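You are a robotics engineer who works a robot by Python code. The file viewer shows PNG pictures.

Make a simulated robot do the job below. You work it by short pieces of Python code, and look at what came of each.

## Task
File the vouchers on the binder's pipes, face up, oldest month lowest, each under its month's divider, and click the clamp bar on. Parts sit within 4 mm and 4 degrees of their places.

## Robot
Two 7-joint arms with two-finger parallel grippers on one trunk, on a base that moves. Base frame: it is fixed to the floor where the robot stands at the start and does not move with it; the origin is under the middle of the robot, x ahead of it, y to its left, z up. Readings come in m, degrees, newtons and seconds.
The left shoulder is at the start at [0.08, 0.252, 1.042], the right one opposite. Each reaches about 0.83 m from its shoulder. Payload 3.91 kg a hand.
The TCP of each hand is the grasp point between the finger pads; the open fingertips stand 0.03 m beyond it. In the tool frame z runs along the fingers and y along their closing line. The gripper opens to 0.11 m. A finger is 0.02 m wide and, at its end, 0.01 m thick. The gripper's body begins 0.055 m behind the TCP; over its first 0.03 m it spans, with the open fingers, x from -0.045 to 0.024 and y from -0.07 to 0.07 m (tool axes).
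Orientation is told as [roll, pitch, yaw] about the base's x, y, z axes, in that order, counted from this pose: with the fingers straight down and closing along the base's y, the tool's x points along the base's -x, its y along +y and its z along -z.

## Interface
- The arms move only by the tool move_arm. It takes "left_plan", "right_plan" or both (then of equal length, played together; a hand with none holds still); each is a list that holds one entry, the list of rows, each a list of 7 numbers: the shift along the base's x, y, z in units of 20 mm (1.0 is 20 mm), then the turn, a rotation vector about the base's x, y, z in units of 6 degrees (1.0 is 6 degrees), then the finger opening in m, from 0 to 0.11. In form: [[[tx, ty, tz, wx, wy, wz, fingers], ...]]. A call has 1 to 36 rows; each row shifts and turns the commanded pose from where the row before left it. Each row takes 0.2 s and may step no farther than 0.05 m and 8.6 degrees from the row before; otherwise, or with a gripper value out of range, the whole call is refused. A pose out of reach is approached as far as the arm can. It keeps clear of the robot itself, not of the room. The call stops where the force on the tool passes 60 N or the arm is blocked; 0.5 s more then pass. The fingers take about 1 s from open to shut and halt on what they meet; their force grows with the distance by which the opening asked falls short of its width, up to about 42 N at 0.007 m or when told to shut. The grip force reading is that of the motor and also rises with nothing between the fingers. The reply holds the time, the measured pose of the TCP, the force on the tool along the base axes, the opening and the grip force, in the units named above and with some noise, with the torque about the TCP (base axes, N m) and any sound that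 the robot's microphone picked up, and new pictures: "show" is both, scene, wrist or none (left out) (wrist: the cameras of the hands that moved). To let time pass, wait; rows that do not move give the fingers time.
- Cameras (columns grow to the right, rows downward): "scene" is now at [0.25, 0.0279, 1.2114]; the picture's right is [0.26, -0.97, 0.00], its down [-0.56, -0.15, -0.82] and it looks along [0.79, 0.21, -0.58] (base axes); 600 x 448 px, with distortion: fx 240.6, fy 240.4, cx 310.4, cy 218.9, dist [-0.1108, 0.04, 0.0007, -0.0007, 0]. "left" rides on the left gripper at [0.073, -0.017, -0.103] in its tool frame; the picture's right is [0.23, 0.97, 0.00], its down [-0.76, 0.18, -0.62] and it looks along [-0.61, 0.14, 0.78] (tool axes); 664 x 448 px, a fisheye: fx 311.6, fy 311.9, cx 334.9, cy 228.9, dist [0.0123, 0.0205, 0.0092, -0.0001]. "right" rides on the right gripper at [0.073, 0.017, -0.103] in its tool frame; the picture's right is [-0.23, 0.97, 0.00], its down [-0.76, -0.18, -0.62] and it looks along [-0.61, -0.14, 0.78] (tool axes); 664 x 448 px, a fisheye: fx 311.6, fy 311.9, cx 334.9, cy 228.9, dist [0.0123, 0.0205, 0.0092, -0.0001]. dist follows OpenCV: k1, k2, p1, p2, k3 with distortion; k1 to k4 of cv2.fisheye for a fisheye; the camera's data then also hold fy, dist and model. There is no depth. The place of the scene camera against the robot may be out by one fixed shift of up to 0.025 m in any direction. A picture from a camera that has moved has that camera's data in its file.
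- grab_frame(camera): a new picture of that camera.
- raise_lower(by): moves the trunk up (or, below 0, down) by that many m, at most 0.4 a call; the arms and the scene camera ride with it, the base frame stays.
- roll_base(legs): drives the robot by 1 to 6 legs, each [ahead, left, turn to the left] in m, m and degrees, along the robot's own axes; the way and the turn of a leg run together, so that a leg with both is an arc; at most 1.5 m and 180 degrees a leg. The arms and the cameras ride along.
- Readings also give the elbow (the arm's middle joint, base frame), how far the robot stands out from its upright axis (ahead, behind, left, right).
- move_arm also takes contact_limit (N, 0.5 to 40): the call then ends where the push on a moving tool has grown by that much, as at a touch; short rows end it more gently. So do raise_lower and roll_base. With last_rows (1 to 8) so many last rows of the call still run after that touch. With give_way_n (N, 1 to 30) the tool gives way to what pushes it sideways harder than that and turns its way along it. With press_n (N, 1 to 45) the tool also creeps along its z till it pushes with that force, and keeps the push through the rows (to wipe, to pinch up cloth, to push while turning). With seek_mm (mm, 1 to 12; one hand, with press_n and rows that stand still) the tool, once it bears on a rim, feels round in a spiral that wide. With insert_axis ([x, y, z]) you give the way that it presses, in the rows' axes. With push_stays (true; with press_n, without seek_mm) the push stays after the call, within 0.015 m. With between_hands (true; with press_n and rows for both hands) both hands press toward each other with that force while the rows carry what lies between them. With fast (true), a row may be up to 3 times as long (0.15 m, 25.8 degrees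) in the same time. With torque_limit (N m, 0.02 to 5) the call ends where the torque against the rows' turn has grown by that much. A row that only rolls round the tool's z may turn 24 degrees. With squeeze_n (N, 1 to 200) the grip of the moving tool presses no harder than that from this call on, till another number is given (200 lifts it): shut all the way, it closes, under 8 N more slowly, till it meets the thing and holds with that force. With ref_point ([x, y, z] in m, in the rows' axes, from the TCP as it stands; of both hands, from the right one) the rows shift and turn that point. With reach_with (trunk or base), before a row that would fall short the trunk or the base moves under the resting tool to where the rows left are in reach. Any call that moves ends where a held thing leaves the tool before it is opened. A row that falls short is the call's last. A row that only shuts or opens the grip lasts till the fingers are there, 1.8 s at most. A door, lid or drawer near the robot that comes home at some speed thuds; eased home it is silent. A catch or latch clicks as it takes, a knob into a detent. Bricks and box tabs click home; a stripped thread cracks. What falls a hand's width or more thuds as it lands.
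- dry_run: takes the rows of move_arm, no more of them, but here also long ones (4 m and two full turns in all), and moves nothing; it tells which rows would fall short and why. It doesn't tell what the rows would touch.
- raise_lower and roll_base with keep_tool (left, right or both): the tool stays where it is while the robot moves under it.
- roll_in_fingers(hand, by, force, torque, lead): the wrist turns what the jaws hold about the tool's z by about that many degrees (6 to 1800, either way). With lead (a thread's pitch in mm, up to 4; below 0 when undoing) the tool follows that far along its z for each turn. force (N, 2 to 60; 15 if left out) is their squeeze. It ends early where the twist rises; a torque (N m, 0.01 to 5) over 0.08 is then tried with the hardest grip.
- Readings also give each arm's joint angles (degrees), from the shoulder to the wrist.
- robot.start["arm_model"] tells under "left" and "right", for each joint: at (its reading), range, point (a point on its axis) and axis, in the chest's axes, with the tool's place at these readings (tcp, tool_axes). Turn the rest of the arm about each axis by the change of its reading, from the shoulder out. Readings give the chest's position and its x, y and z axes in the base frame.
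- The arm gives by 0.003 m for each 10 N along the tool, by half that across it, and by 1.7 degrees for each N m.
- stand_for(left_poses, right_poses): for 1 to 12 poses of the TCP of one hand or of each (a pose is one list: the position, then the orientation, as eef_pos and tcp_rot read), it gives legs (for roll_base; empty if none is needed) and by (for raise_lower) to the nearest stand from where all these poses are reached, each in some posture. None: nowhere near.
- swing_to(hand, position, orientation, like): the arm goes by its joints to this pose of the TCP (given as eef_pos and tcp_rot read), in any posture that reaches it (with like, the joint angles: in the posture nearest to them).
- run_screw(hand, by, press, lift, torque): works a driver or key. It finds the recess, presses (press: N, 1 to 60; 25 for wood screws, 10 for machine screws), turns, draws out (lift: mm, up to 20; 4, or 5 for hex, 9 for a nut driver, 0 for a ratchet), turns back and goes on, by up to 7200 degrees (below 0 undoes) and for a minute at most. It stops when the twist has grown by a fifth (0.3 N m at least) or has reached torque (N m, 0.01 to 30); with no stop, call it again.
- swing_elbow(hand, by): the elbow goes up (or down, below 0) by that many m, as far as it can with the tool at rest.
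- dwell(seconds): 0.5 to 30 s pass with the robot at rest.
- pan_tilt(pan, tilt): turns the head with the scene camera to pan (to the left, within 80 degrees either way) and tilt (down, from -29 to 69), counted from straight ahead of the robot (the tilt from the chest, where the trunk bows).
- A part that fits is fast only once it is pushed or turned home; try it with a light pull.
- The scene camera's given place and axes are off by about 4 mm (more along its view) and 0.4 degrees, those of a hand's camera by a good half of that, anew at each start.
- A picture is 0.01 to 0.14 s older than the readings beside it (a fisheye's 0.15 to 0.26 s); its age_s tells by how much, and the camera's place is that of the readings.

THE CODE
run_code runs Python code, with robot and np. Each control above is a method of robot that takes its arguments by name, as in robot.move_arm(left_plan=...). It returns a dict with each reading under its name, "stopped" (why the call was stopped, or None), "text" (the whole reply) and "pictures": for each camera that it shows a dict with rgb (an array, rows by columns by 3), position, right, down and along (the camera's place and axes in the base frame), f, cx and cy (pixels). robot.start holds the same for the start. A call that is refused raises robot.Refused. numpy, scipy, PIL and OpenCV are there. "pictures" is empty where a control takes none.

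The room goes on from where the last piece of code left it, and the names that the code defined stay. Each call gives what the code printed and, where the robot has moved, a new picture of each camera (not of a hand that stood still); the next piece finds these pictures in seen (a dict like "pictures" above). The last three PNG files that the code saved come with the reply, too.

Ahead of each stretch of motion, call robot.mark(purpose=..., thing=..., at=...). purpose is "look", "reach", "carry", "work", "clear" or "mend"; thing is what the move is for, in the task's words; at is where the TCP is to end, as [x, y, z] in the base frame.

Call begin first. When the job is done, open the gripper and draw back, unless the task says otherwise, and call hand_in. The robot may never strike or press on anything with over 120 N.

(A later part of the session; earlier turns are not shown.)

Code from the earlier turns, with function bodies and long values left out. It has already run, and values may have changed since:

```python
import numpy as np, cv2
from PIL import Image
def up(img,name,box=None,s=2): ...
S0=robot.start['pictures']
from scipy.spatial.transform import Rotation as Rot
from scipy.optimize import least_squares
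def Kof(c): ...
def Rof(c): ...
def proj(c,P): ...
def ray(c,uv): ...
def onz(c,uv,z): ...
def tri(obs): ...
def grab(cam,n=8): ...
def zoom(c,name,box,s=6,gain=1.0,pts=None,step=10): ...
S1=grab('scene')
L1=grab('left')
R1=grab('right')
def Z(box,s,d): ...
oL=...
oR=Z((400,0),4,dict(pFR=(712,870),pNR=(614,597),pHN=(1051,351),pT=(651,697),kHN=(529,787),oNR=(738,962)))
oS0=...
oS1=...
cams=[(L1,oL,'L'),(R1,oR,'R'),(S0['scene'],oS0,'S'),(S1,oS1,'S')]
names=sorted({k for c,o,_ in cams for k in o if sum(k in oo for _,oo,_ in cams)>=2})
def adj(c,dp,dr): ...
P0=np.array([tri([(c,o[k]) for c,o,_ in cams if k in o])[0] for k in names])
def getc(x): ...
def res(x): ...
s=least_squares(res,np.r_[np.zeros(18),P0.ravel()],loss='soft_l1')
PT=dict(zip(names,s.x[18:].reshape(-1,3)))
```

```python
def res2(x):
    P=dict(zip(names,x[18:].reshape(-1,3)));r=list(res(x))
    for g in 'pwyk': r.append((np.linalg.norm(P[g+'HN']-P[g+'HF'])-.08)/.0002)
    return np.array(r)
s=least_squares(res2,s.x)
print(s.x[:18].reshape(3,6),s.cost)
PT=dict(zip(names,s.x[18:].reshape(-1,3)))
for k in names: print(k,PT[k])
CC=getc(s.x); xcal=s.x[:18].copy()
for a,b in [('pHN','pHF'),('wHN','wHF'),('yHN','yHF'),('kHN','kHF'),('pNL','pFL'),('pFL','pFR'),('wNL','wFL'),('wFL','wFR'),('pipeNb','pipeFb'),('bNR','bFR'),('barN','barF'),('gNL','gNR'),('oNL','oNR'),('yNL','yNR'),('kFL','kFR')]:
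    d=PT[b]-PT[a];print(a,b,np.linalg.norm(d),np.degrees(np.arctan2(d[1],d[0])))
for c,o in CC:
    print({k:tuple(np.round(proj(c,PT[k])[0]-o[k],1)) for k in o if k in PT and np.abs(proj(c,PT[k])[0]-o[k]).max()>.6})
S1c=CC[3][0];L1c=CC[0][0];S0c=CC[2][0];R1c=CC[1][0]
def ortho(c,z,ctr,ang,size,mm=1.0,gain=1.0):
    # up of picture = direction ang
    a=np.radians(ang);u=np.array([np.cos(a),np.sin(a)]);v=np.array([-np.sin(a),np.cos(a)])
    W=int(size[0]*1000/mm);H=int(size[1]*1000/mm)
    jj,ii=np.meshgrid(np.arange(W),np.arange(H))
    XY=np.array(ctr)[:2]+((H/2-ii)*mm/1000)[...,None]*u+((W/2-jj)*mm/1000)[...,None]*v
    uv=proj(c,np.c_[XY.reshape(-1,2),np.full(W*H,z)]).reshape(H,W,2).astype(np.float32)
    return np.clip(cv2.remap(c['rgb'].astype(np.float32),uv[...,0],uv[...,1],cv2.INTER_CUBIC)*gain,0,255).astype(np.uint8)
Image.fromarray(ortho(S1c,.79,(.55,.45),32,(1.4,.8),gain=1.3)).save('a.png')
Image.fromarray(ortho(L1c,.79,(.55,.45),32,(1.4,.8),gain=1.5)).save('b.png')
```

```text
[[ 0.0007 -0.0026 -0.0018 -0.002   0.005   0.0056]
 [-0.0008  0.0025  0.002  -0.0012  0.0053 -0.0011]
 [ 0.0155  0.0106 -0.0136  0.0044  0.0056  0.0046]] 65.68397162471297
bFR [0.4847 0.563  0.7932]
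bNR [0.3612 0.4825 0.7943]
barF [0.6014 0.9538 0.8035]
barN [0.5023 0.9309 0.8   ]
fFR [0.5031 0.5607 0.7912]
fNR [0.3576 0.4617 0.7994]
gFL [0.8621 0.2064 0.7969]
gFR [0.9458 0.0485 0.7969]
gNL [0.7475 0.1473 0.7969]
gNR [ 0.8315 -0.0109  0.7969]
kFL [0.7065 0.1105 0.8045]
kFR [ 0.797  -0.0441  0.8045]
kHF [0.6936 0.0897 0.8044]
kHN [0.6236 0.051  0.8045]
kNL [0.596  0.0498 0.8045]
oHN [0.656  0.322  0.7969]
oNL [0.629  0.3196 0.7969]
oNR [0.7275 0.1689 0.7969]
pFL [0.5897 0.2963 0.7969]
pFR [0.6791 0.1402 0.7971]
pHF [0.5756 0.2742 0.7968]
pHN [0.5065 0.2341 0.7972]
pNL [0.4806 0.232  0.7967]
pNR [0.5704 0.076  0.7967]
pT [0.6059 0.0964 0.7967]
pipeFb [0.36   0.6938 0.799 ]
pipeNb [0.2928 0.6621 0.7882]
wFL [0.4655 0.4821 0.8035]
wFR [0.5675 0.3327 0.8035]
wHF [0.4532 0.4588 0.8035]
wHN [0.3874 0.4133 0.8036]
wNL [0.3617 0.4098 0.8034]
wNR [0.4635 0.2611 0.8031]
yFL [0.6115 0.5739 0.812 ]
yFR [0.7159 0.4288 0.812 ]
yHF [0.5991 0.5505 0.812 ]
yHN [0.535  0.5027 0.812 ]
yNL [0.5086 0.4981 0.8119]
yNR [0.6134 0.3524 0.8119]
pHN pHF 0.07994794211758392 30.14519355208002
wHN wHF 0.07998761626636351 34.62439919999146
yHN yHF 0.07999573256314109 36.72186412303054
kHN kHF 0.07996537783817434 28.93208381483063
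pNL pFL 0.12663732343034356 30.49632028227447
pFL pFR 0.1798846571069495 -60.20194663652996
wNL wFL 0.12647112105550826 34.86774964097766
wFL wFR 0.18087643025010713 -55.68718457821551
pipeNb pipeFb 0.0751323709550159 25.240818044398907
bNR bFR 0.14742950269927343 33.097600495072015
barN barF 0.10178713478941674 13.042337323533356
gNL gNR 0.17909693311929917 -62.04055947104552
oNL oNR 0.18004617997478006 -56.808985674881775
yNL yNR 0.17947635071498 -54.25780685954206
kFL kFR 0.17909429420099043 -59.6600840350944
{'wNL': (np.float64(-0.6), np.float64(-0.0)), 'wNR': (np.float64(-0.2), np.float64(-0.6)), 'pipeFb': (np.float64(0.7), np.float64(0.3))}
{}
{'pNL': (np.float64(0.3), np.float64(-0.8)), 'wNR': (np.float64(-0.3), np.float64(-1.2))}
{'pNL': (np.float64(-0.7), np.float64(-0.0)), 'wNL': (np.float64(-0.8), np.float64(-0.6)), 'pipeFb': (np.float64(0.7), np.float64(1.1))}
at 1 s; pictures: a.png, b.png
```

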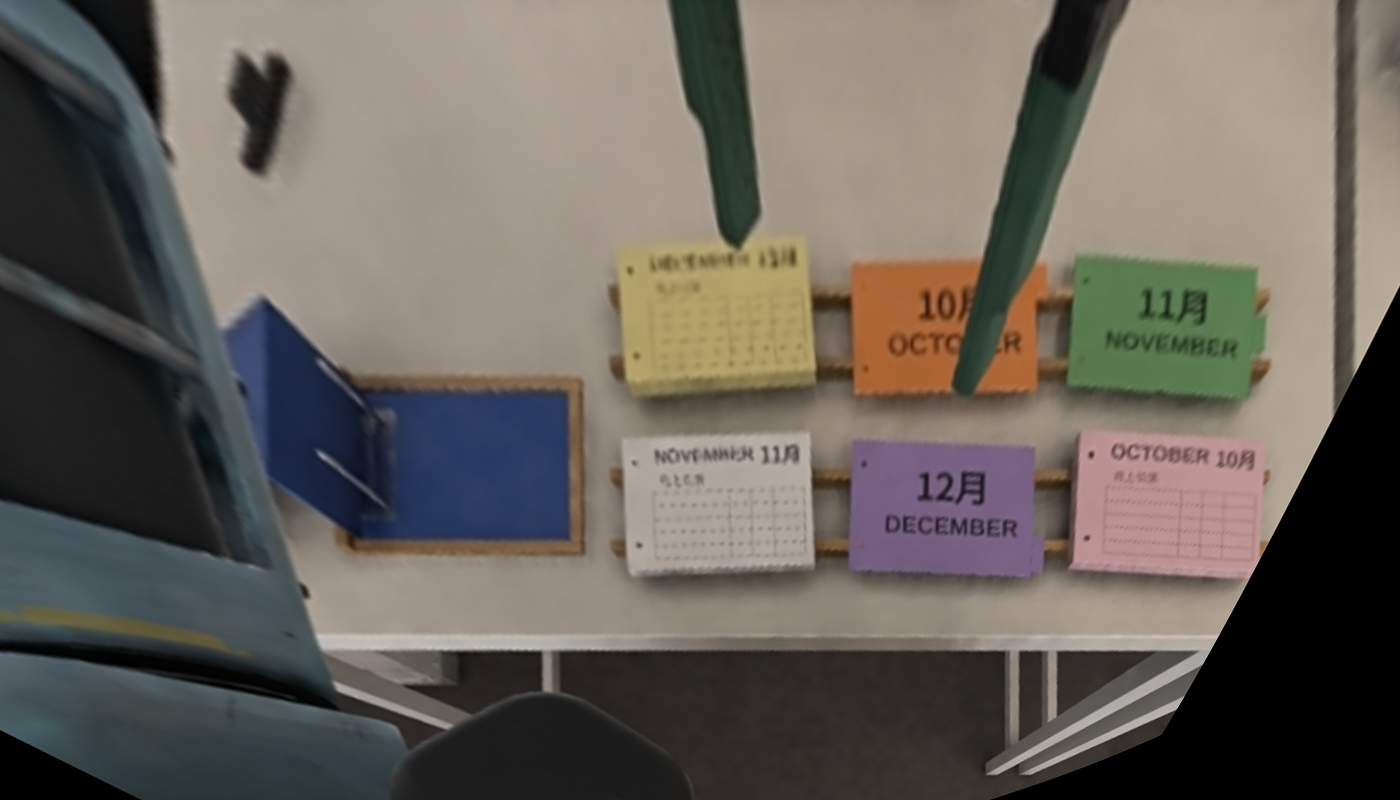

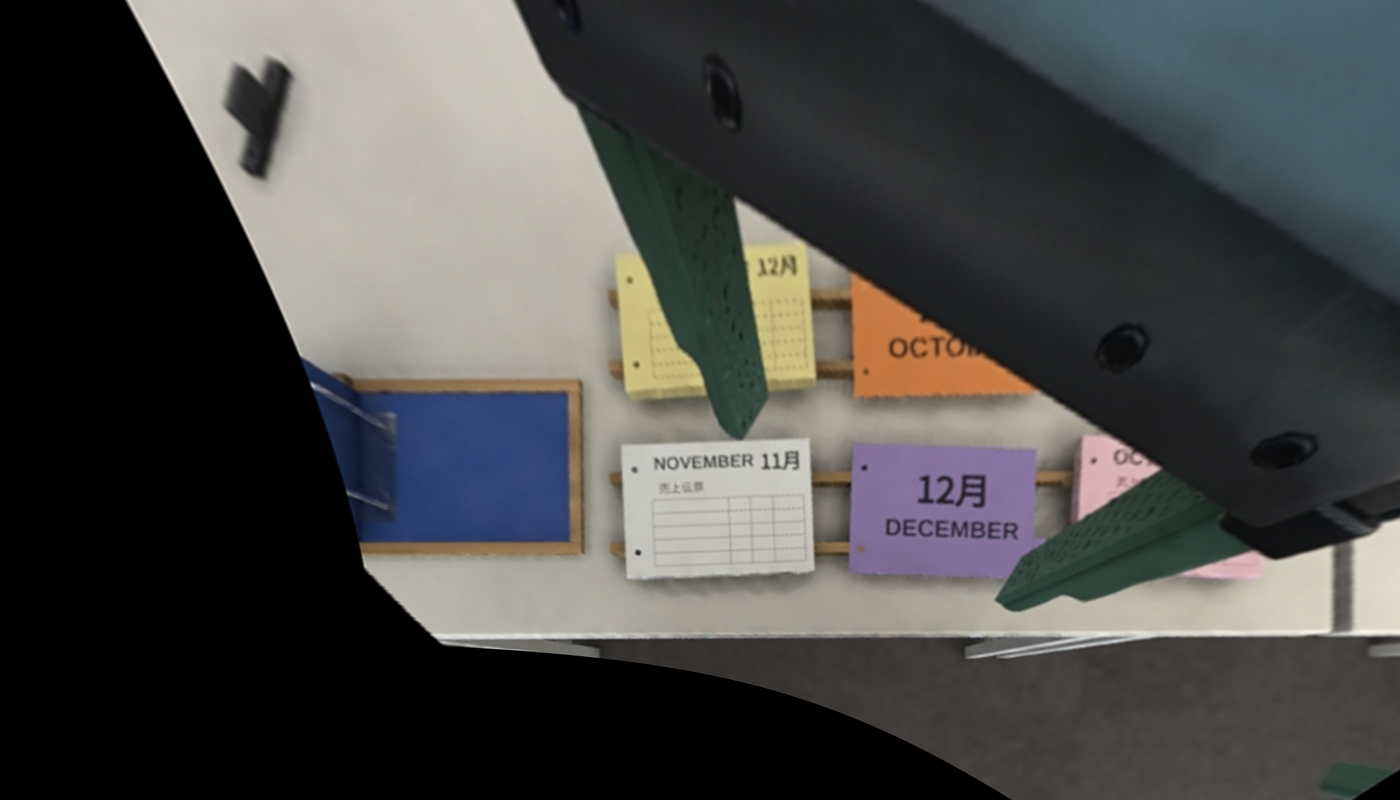

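```python
zoom(S1,'a.png',(320,40,490,240),6,2.2)
zoom(S0['scene'],'b.png',(110,110,280,275),6,2.2)
zoom(S0['scene'],'c.png',(430,190,600,345),6,2.6)
```

```text
at 1 s; pictures: a.png, b.png, c.png
```

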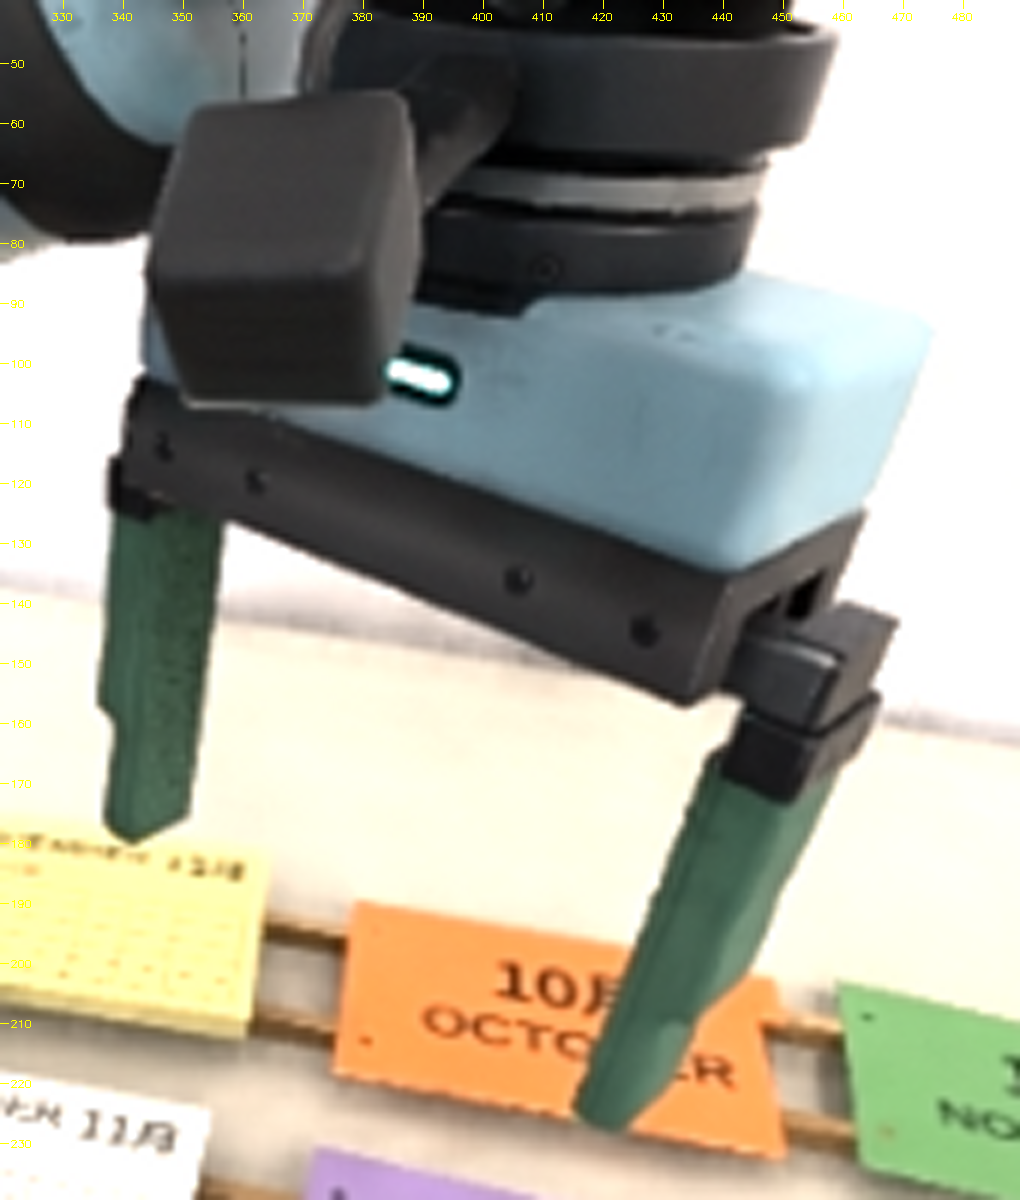

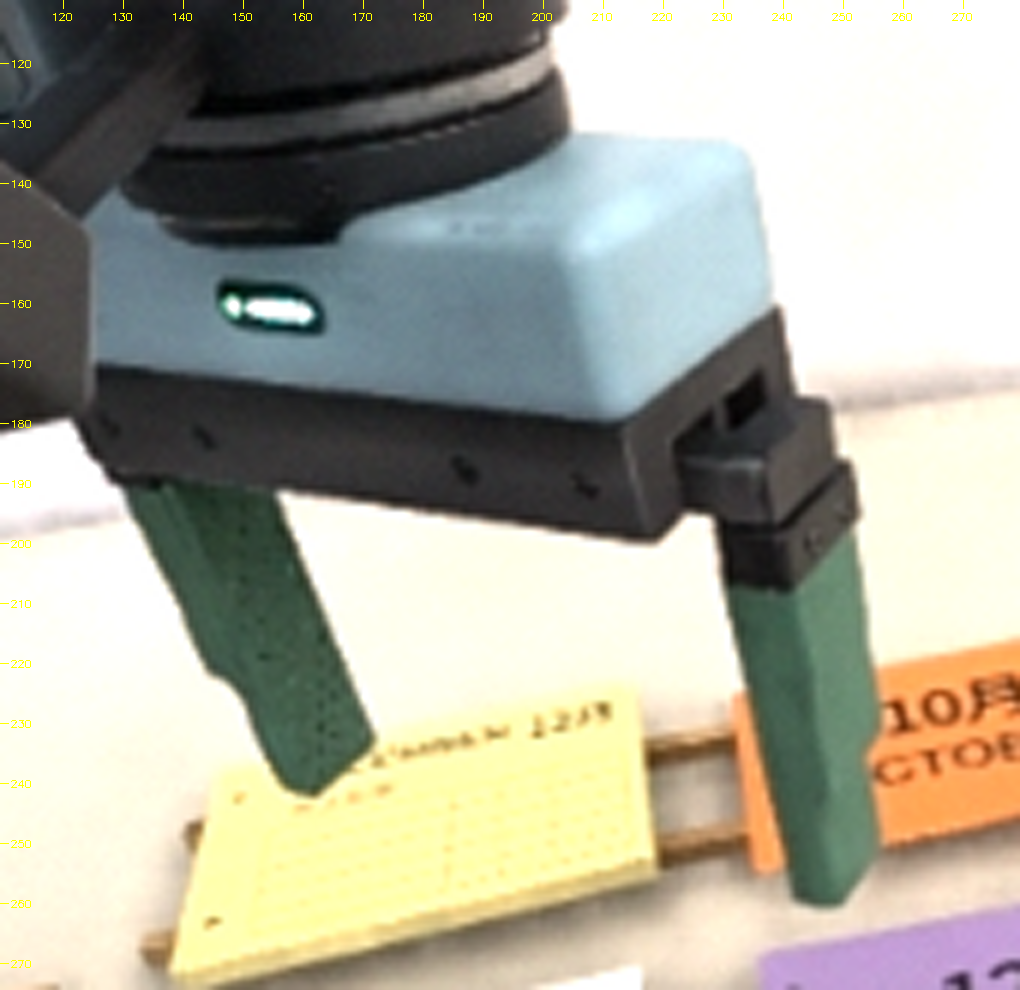

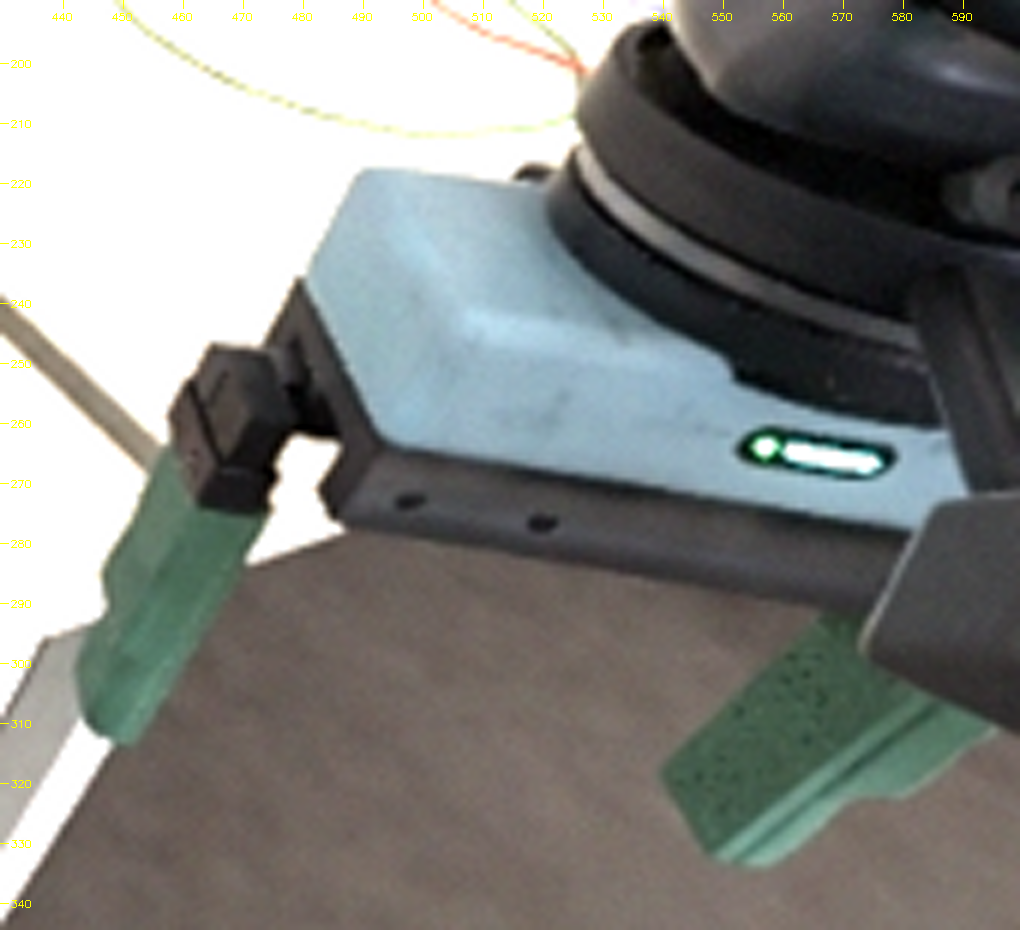

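```python
zoom(L1,'a.png',(420,170,580,370),5,2.8)
zoom(L1,'b.png',(50,120,240,330),5,2.8)
zoom(R1,'c.png',(80,120,640,448),2,2.2,step=20)
```

```text
at 1 s; pictures: a.png, b.png, c.png
```

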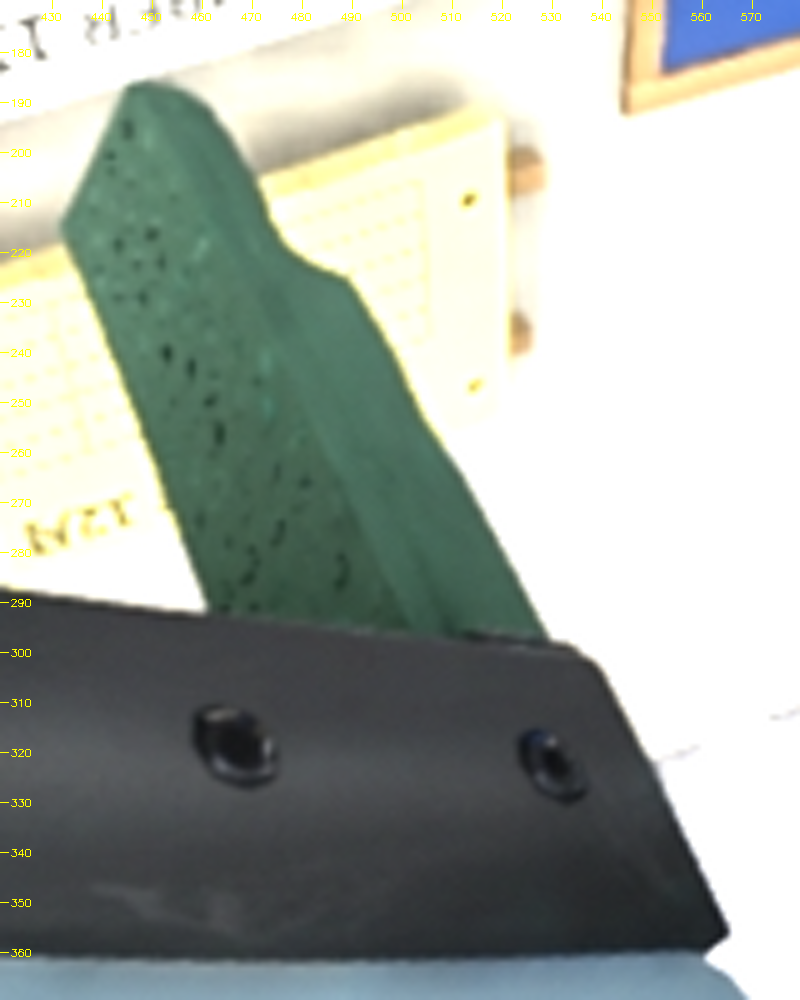

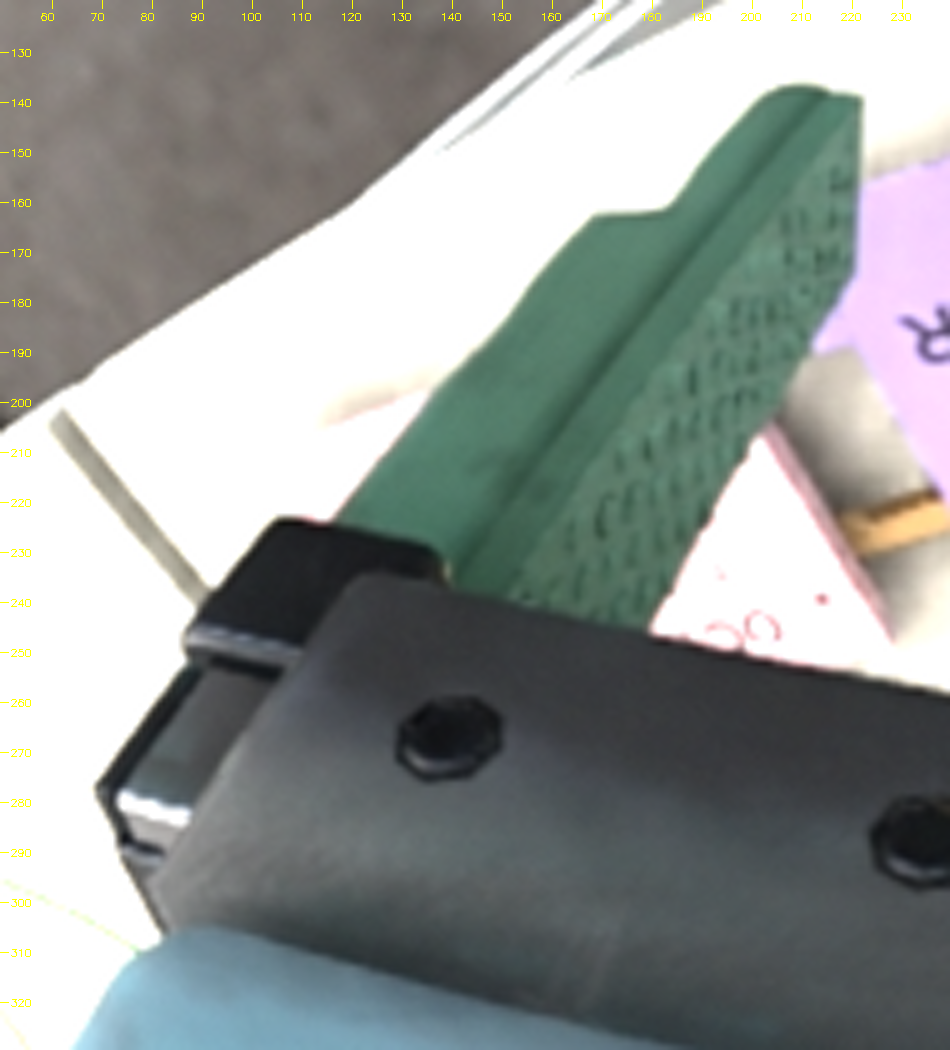

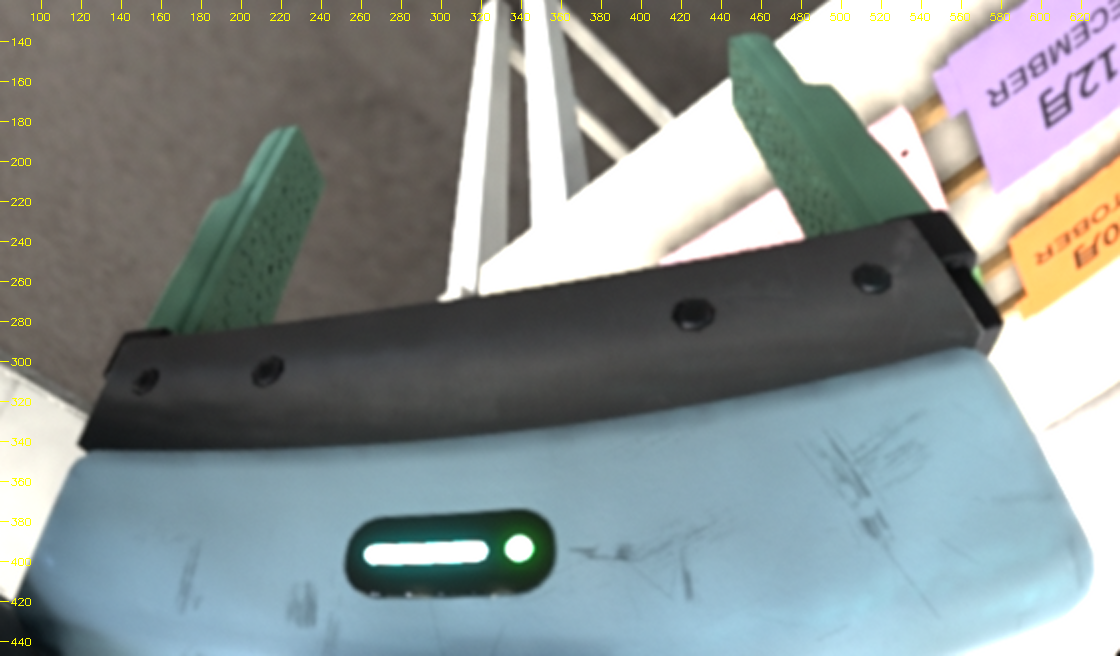

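```python
R0=np.diag([-1.,1,-1])
def Rtool(rpy): return Rot.from_euler('xyz',rpy,degrees=True).as_matrix()@R0
def rpy_of(R): return Rot.from_matrix(R@R0.T).as_euler('xyz',degrees=True)
pL=np.array(robot.start['left_eef_pos']);RL=Rtool(robot.start['left_tcp_rot'])
print('cam in tool',(L1['position']-pL)@RL)
def hit_tool(c,uv,ax,val,p=pL,R=RL):
    o=(c['position']-p)@R;v=ray(c,uv)[0]@R;return o+v*(val-o[ax])/v[ax]
A=Z((50,120),5,dict(tipnear=(862,97),tipfar=(858,272),padback=(500,597),padbackfar=(650,632)))
for k,v in A.items(): print(k,hit_tool(L1,v,1,-.055))
B=Z((420,170),5,dict(tipnear=(126,88),tipfar=(61,228),padback=(412,632),padbackfar=(208,612)))
for k,v in B.items(): print(k,hit_tool(L1,v,1,.055))
A2=Z((50,120),5,dict(a=(862,97),b=(810,85),c=(770,93),d=(715,150),e=(670,208),f=(595,215),g=(500,325),h=(335,520),i=(277,520),j=(185,640),k=(97,788)))
for k,v in A2.items(): print(k,hit_tool(L1,v,0,.008),hit_tool(L1,v,0,.01))
B2=Z((420,170),5,dict(a=(126,88),b=(165,82),c=(205,103),d=(250,170),e=(285,245),f=(350,278),g=(430,425),h=(548,635)))
for k,v in B2.items(): print(k,hit_tool(L1,v,0,.008),hit_tool(L1,v,0,.01))
# housing corner
u1=Z((320,40),6,dict(a=(690,705),b=(735,572),c=(790,385),d=(864,512)));u0=Z((110,110),6,dict(a=(645,545),b=(620,423),c=(585,235),d=(780,305)));ul=Z((50,120),5,dict(a=(355,575),b=(180,935)))
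for k in 'ab':
    P,e=tri([(S1c,u1[k]),(S0c,u0[k]),(L1,ul[k])]);print(k,(P-pL)@RL,e)
for k in 'cd':
    P,e=tri([(S1c,u1[k]),(S0c,u0[k])]);print(k,(P-pL)@RL,e)
# pipe height
pp=Z((150,125),8,dict(Nb=(320,687),Nt=(268,556),Fb=(458,530),Ft=(423,425),sb=(465,490),st=(408,328)))
for a,b in [('Nb','Nt'),('Fb','Ft'),('sb','st')]:
    Pb=onz(S1c,pp[a],.791)[0]
    zs=np.linspace(.79,.9,1101);e=[np.linalg.norm(proj(S1c,[Pb[0],Pb[1],z])[0]-pp[b]) for z in zs]
    print(a,Pb,zs[np.argmin(e)],min(e))
zoom(S1,'a.png',(335,225,385,280),18,1.5,step=5)
zoom(R1,'b.png',(520,140,600,230),11,1.4,step=5)
zoom(S0['scene'],'c.png',(95,290,145,360),14,1.6,step=5)
```

```text
cam in tool [ 0.0746 -0.0165 -0.1039]
tipnear [ 0.0139 -0.055   0.0246]
tipfar [-0.0056 -0.055   0.026 ]
padback [ 0.0144 -0.055  -0.0459]
padbackfar [-0.0052 -0.055  -0.0274]
tipnear [0.0123 0.055  0.0265]
tipfar [-0.0053  0.055   0.0258]
padback [ 0.014   0.055  -0.0452]
padbackfar [-0.0051  0.055  -0.0272]
a [ 0.008  -0.0587  0.037 ] [ 0.01   -0.0574  0.0327]
b [ 0.008  -0.0646  0.0379] [ 0.01   -0.0632  0.0336]
c [ 0.008  -0.0678  0.0346] [ 0.01   -0.0662  0.0305]
d [ 0.008  -0.0681  0.0209] [ 0.01   -0.0665  0.0172]
e [ 0.008  -0.0676  0.0092] [ 0.01   -0.0661  0.0058]
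f [ 0.008  -0.0734  0.0061] [ 0.01   -0.0717  0.0028]
g [ 0.008  -0.0732 -0.012 ] [ 0.01   -0.0715 -0.0147]
h [ 0.008  -0.0735 -0.0363] [ 0.01   -0.0718 -0.0383]
i [ 0.008  -0.0775 -0.0374] [ 0.01   -0.0757 -0.0394]
j [ 0.008  -0.0773 -0.0491] [ 0.01   -0.0755 -0.0507]
k [ 0.008  -0.0759 -0.061 ] [ 0.01   -0.0741 -0.0623]
a [0.008  0.0599 0.0354] [0.01   0.0576 0.0312]
b [0.008  0.0663 0.0395] [0.01   0.0638 0.0351]
c [0.008  0.0706 0.0369] [0.01   0.068  0.0326]
d [0.008  0.0714 0.0239] [0.01   0.0688 0.0201]
e [0.008  0.0702 0.0104] [0.01   0.0676 0.007 ]
f [0.008  0.0769 0.0072] [0.01   0.0741 0.0039]
g [ 0.008   0.0764 -0.014 ] [ 0.01    0.0736 -0.0167]
h [ 0.008   0.0774 -0.0381] [ 0.01    0.0745 -0.0401]
a [ 0.0257 -0.0567 -0.0551] [array([-2.3, -0.5]), array([ 2.3, -2.1]), array([ 0.1, -7.5])]
b [ 0.0235 -0.0557 -0.0738] [array([-2.4, -0.9]), array([ 2.3, -2.6]), array([  0.1, -12.1])]
c [ 0.0282 -0.0581 -0.0993] [array([ 0.1, -1.3]), array([0.4, 1.1])]
d [-0.0113 -0.0601 -0.0755] [array([ 0. , -0.5]), array([0.2, 0.4])]
Nb [0.2923 0.6567 0.791 ] 0.8437 0.32613472129627086
Fb [0.3634 0.7128 0.791 ] 0.8356 0.020460876250431245
sb [0.3756 0.7364 0.791 ] 0.8599 0.5906136951044471
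at 1 s; pictures: a.png, b.png, c.png
```

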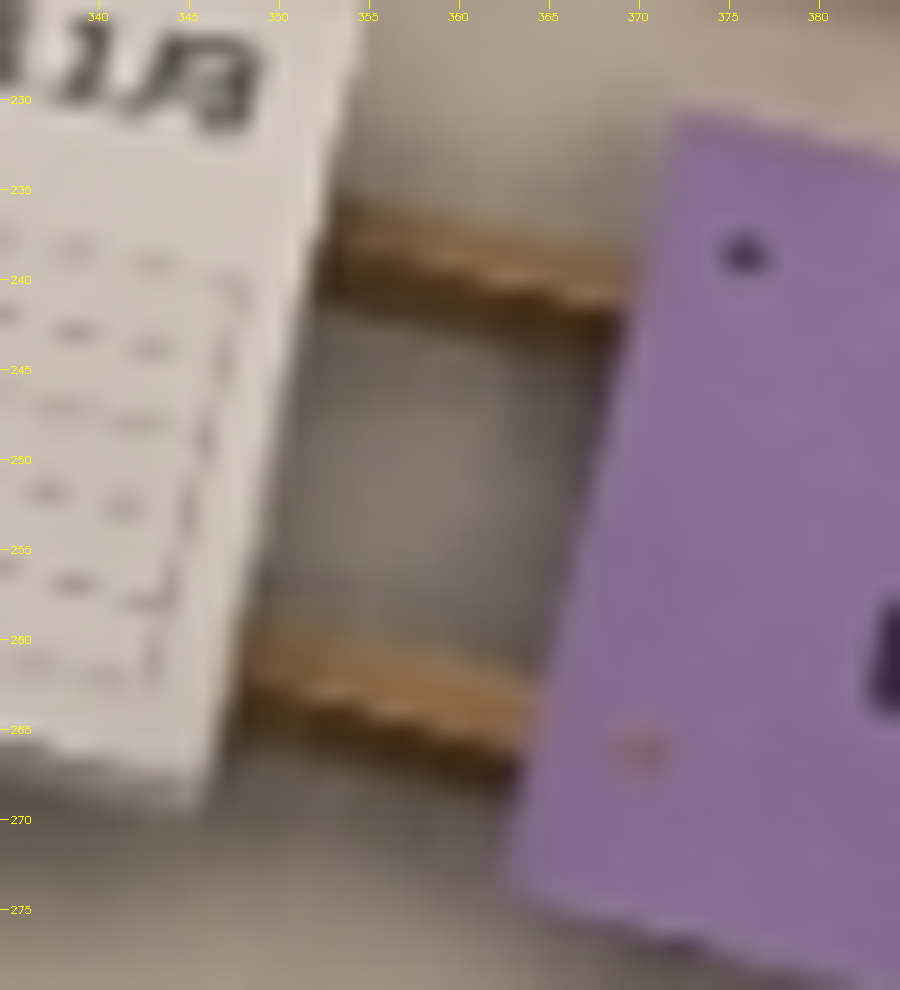

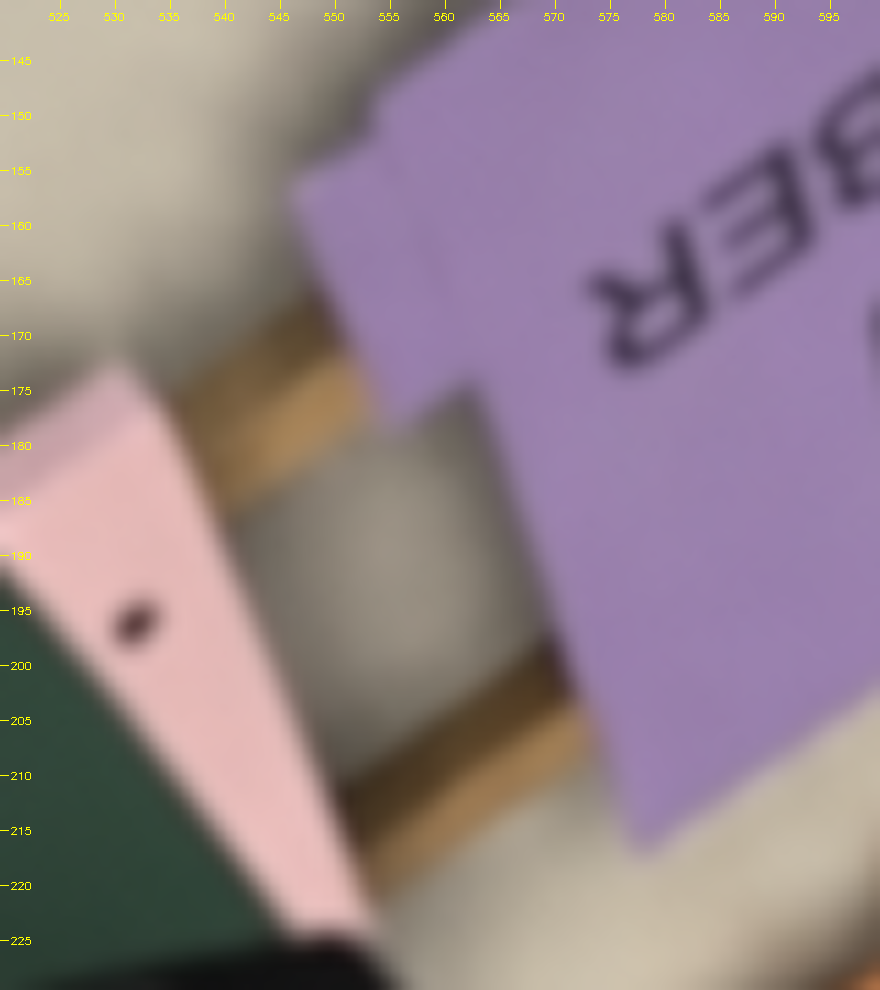

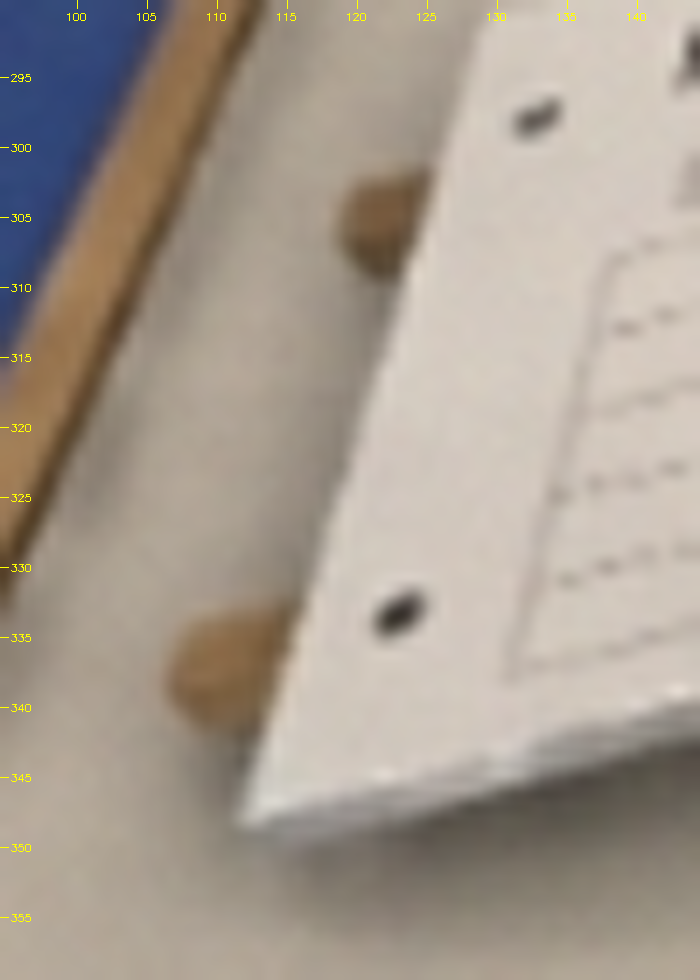

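```python
from scipy.ndimage import map_coordinates, gaussian_filter1d
ANG=32.2
def axes(a=None):
    a=np.radians(ANG if a is None else a);return np.array([np.cos(a),np.sin(a),0]),np.array([-np.sin(a),np.cos(a),0])
U,V=axes();ZZ=np.array([0,0,1.])
def W(u,v,z): return np.multiply.outer(u,U)+np.multiply.outer(v,V)+np.multiply.outer(z,ZZ)
def T(P): P=np.asarray(P);return np.stack([P@U,P@V,P[...,2]],-1)
def samp(c,P):
    sh=P.shape[:-1];uv=proj(c,P.reshape(-1,3))
    return np.stack([map_coordinates(c['rgb'][...,i].astype(float),[uv[:,1],uv[:,0]],order=1) for i in range(3)],-1).reshape(*sh,3)
for k in names: print(k,T(PT[k]))
def plot(curves,name,xr,H=700,Wd=1400,yr=(0,200),grid=.01):
    o=np.full((H,Wd,3),255,np.uint8)
    for g in np.arange(np.ceil(xr[0]/grid)*grid,xr[1],grid):
        x=int((g-xr[0])/(xr[1]-xr[0])*Wd);cv2.line(o,(x,0),(x,H),(220,220,220),1);cv2.putText(o,'%.0f'%(g*1000),(x-12,12),0,.4,(0,0,0),1)
    cols=[(255,0,0),(0,160,0),(0,0,255),(200,0,200),(0,0,0),(200,150,0)]
    for i,(x,y) in enumerate(curves):
        p=np.c_[(x-xr[0])/(xr[1]-xr[0])*Wd,H-(y-yr[0])/(yr[1]-yr[0])*H].astype(np.int32);cv2.polylines(o,[p],False,cols[i%6],1)
    Image.fromarray(o).save(name)
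us=np.arange(.44,.66,.0005)
def prof(c,v0,v1,z=.796,us=us):
    uu,vv=np.meshgrid(us,np.linspace(v0,v1,15));return us,samp(c,W(uu,vv,np.full_like(uu,z))).mean(0)[:,0]
plot([prof(L1c,-.05,-.035),prof(S1c,-.05,-.035),prof(S0c,-.05,-.035),prof(R1c,-.268,-.258),prof(S1c,-.268,-.258)],'a.png',(.44,.66))
```

```text
bFR [0.7101 0.2182 0.7932]
bNR [0.5627 0.2158 0.7943]
barF [1.0171 0.4867 0.8035]
barN [0.9211 0.52   0.8   ]
fFR [0.7245 0.2064 0.7912]
fNR [0.5486 0.2001 0.7994]
gFL [ 0.8395 -0.2848  0.7969]
gFR [ 0.8262 -0.463   0.7969]
gNL [ 0.711  -0.2737  0.7969]
gNR [ 0.6978 -0.4523  0.7969]
kFL [ 0.6567 -0.283   0.8045]
kFR [ 0.6509 -0.462   0.8045]
kHF [ 0.6347 -0.2937  0.8044]
kHN [ 0.5548 -0.2891  0.8045]
kNL [ 0.5309 -0.2754  0.8045]
oHN [ 0.7267 -0.0771  0.7969]
oNL [ 0.7025 -0.0647  0.7969]
oNR [ 0.7056 -0.2448  0.7969]
pFL [ 0.6569 -0.0635  0.7969]
pFR [ 0.6494 -0.2432  0.7971]
pHF [ 0.6332 -0.0747  0.7968]
pHN [ 0.5533 -0.0718  0.7972]
pNL [ 0.5303 -0.0598  0.7967]
pNR [ 0.5232 -0.2396  0.7967]
pT [ 0.5641 -0.2413  0.7967]
pipeFb [0.6744 0.3952 0.799 ]
pipeNb [0.6005 0.4042 0.7882]
wFL [0.6508 0.1599 0.8035]
wFR [ 0.6575 -0.0209  0.8035]
wHF [0.6279 0.1467 0.8035]
wHN [0.548  0.1433 0.8036]
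wNL [0.5245 0.154  0.8034]
wNR [ 0.5313 -0.026   0.8031]
yFL [0.8233 0.1598 0.812 ]
yFR [ 0.8342 -0.0186  0.812 ]
yHF [0.8003 0.1466 0.812 ]
yHN [0.7206 0.1403 0.812 ]
yNL [0.6957 0.1505 0.8119]
yNR [ 0.7068 -0.0287  0.8119]
at 1 s; pictures: a.png
```

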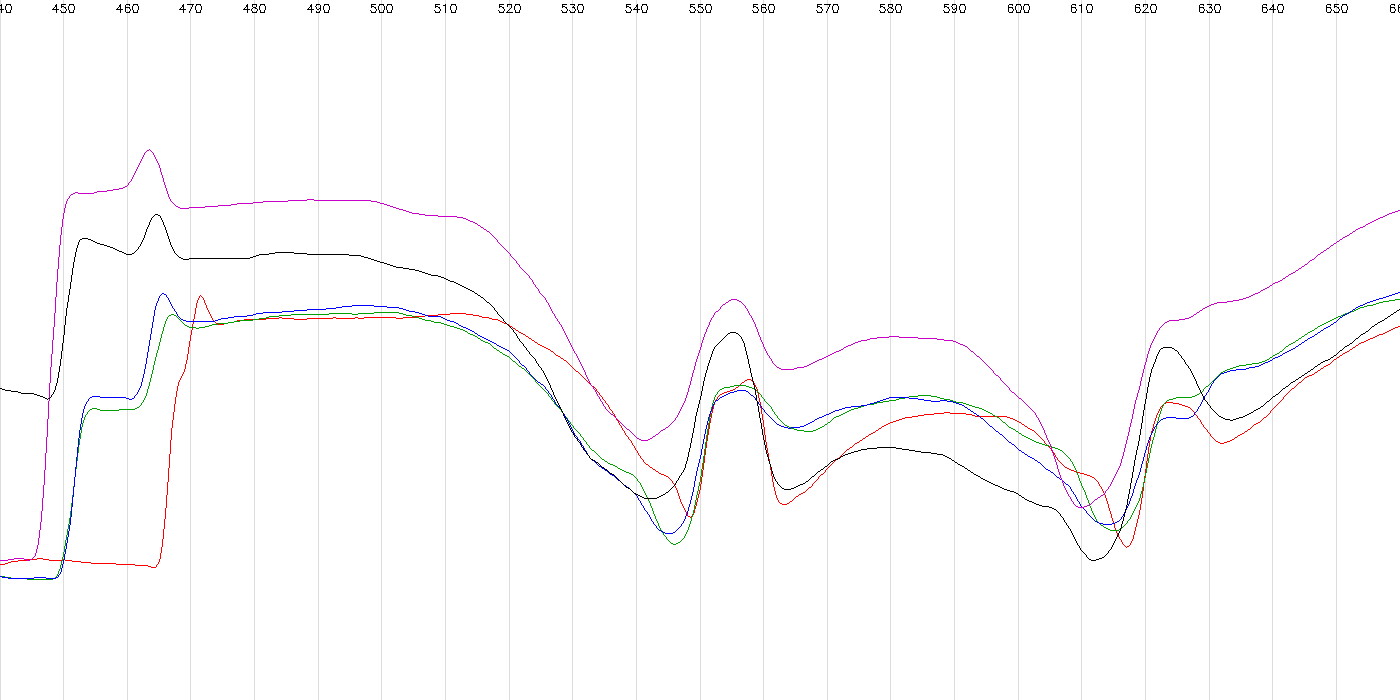

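```python
print('right legs feet',T(onz(S0c,[(381,393),(400,385)],0)),T(onz(S1c,[(443,420),(470,430)],0)))
def onu(c,uv,u):
    v=ray(c,uv);t=(u-c['position']@U)/(v@U);return T(c['position']+v*t[:,None])
print('left leg',onu(S1c,[(122,256),(133,252),(143,284),(156,283)],.5))
zoom(S1,'a.png',(0,90,240,330),5,2.0,step=20)
Image.fromarray(ortho(S1c,0,W(.6,.3,0),32.2,(2.8,1.8),mm=2.5,gain=2)).save('b.png')
def hold_poses(ctr,yaw,lean=6,half=.064,zc=None,tipdepth=.005):
    # returns (pos,R) for far and near hand; contact on finger side faces
    u,v=axes(yaw);out=[]
    for sgn in (1,-1):
        R=Rtool([0,sgn*lean,yaw])
        contact=np.array([sgn*.01,0,.03-tipdepth])
        out.append((np.asarray(ctr)+sgn*half*u-R@contact,R))
    return out
for nm,c in dict(pink=(.59,-.37),green=(.768,-.368),orange=(.768,-.154),binder=(.638,.326)).items():
    (pf,Rf),(pn,Rn)=hold_poses(W(c[0],c[1],.796),ANG)
    print(nm,pf,Rf[:,2],pn)
    g=robot.stand_for(left_poses=[list(pf)+list(rpy_of(Rf))],right_poses=[list(pn)+list(rpy_of(Rn))]);print(g['text'])
```

```text
right legs feet [[ 0.513  -0.5206  0.    ]
 [ 0.5127 -0.6185  0.    ]] [[ 0.5178 -0.5109  0.    ]
 [ 0.5167 -0.6083  0.    ]]
left leg [[0.5    0.6661 0.6143]
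 [0.5    0.5847 0.6638]
 [0.5    0.6794 0.4491]
 [0.5    0.5872 0.5011]]
pink [0.7612 0.0421 0.8198] [-0.0885 -0.0557 -0.9945] [ 0.6316 -0.0395  0.8198]
legs: [[0.225, 0.0, 0.0]]
by: 0.0
green [0.9108 0.1386 0.8198] [-0.0885 -0.0557 -0.9945] [0.7812 0.0571 0.8198]
legs: [[0.375, 0.0, 0.0]]
by: 0.0
orange [0.7967 0.3197 0.8198] [-0.0885 -0.0557 -0.9945] [0.6672 0.2381 0.8198]
legs: [[0.225, 0.15, 0.0]]
by: 0.0
binder [0.4309 0.6566 0.8198] [-0.0885 -0.0557 -0.9945] [0.3014 0.575  0.8198]
legs: [[0.0, 0.45, 0.0]]
by: 0.0
at 1 s; pictures: scene, a.png, b.png
```

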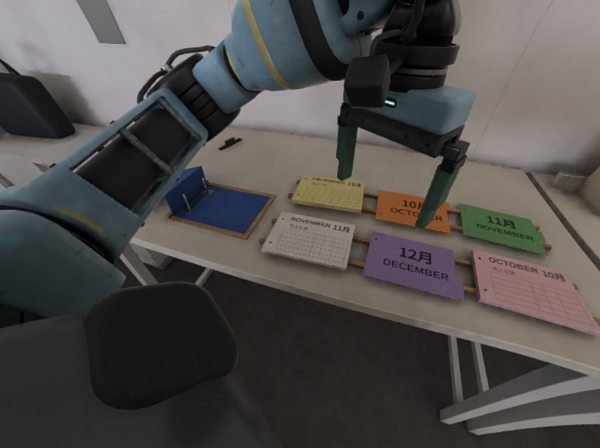

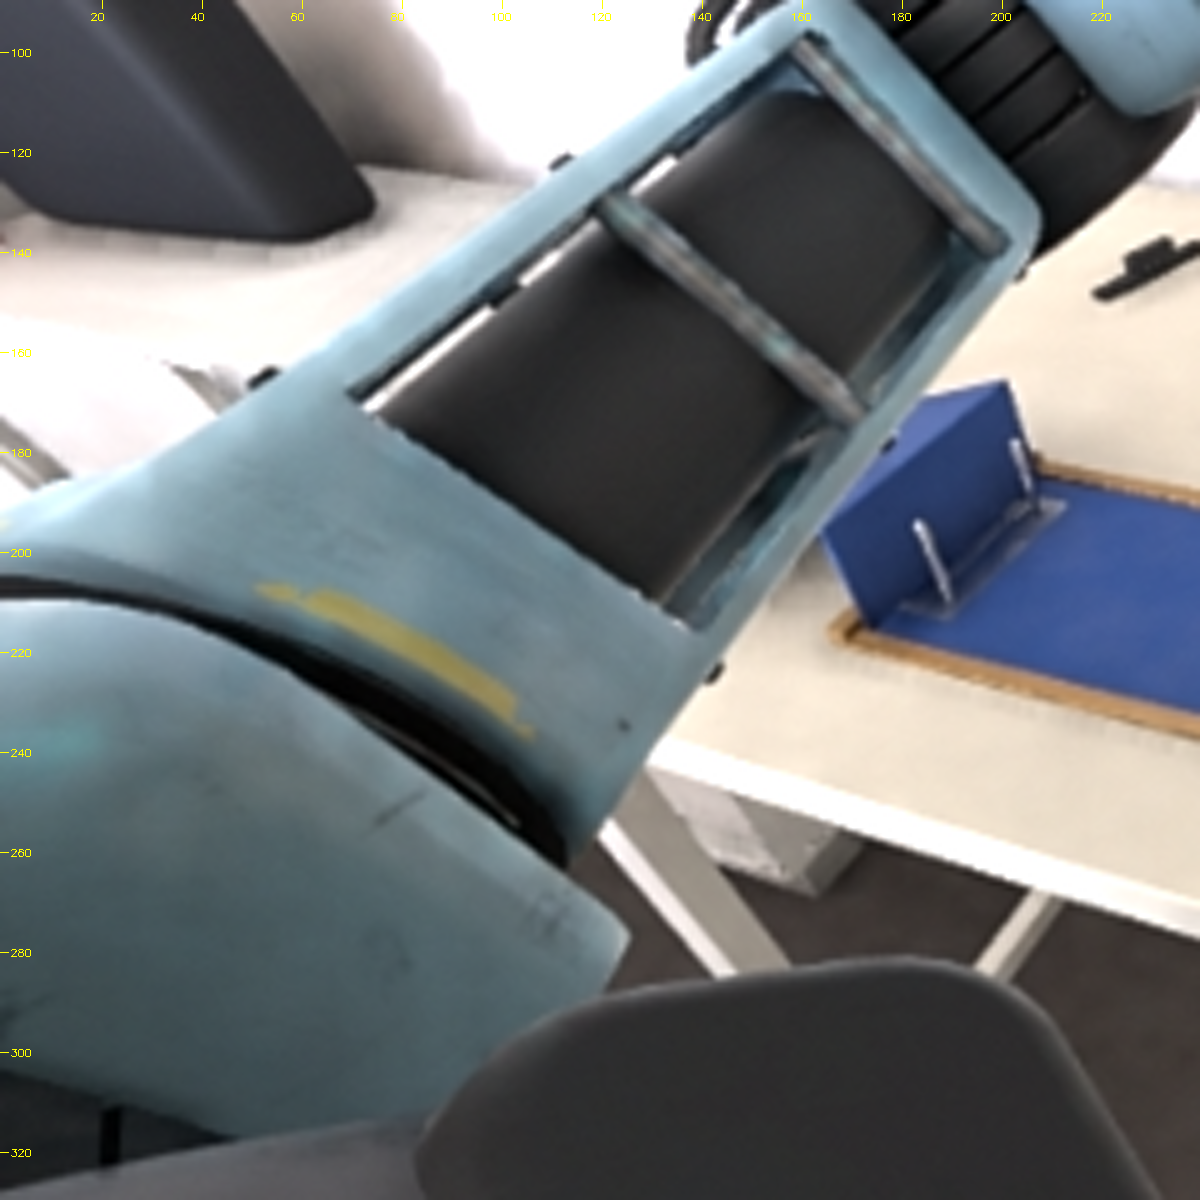

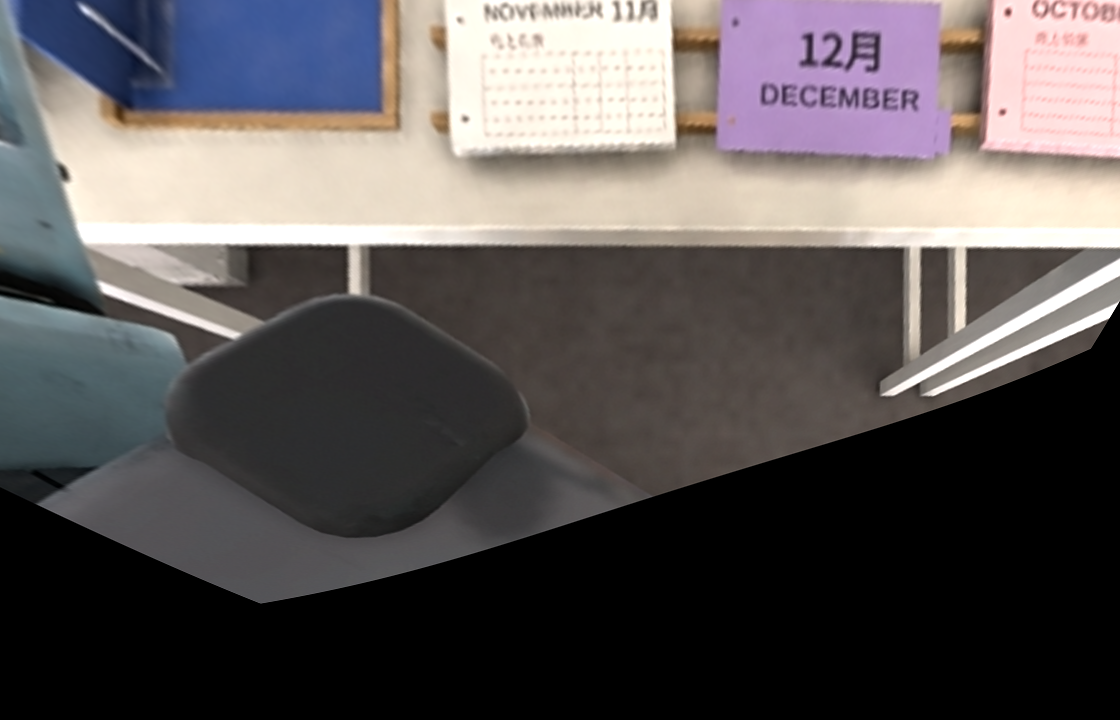

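```python
robot.mark(purpose="look",thing="vouchers and the floor before the table",at=list(robot.start['left_eef_pos']))
r=robot.pan_tilt(pan=15,tilt=66)
S2=grab('scene')
print({a:b for a,b in S2.items() if a!='rgb'})
zoom(S2,'a.png',(0,0,600,448),2,1.8,step=50)
```

```text
{'position': array([0.2119, 0.0182, 1.1618]), 'right': array([ 0.2601, -0.9656,  0.    ]), 'down': array([-0.8823, -0.2376, -0.4064]), 'along': array([ 0.3924,  0.1057, -0.9137]), 'f': 240.6, 'cx': 310.4, 'cy': 218.9, 'fy': 240.4, 'dist': array([-0.1108,  0.04  ,  0.0007, -0.0007,  0.    ]), 'model': 'radial', 'age_s': 0.029}
at 3 s; pictures: scene, a.png
```

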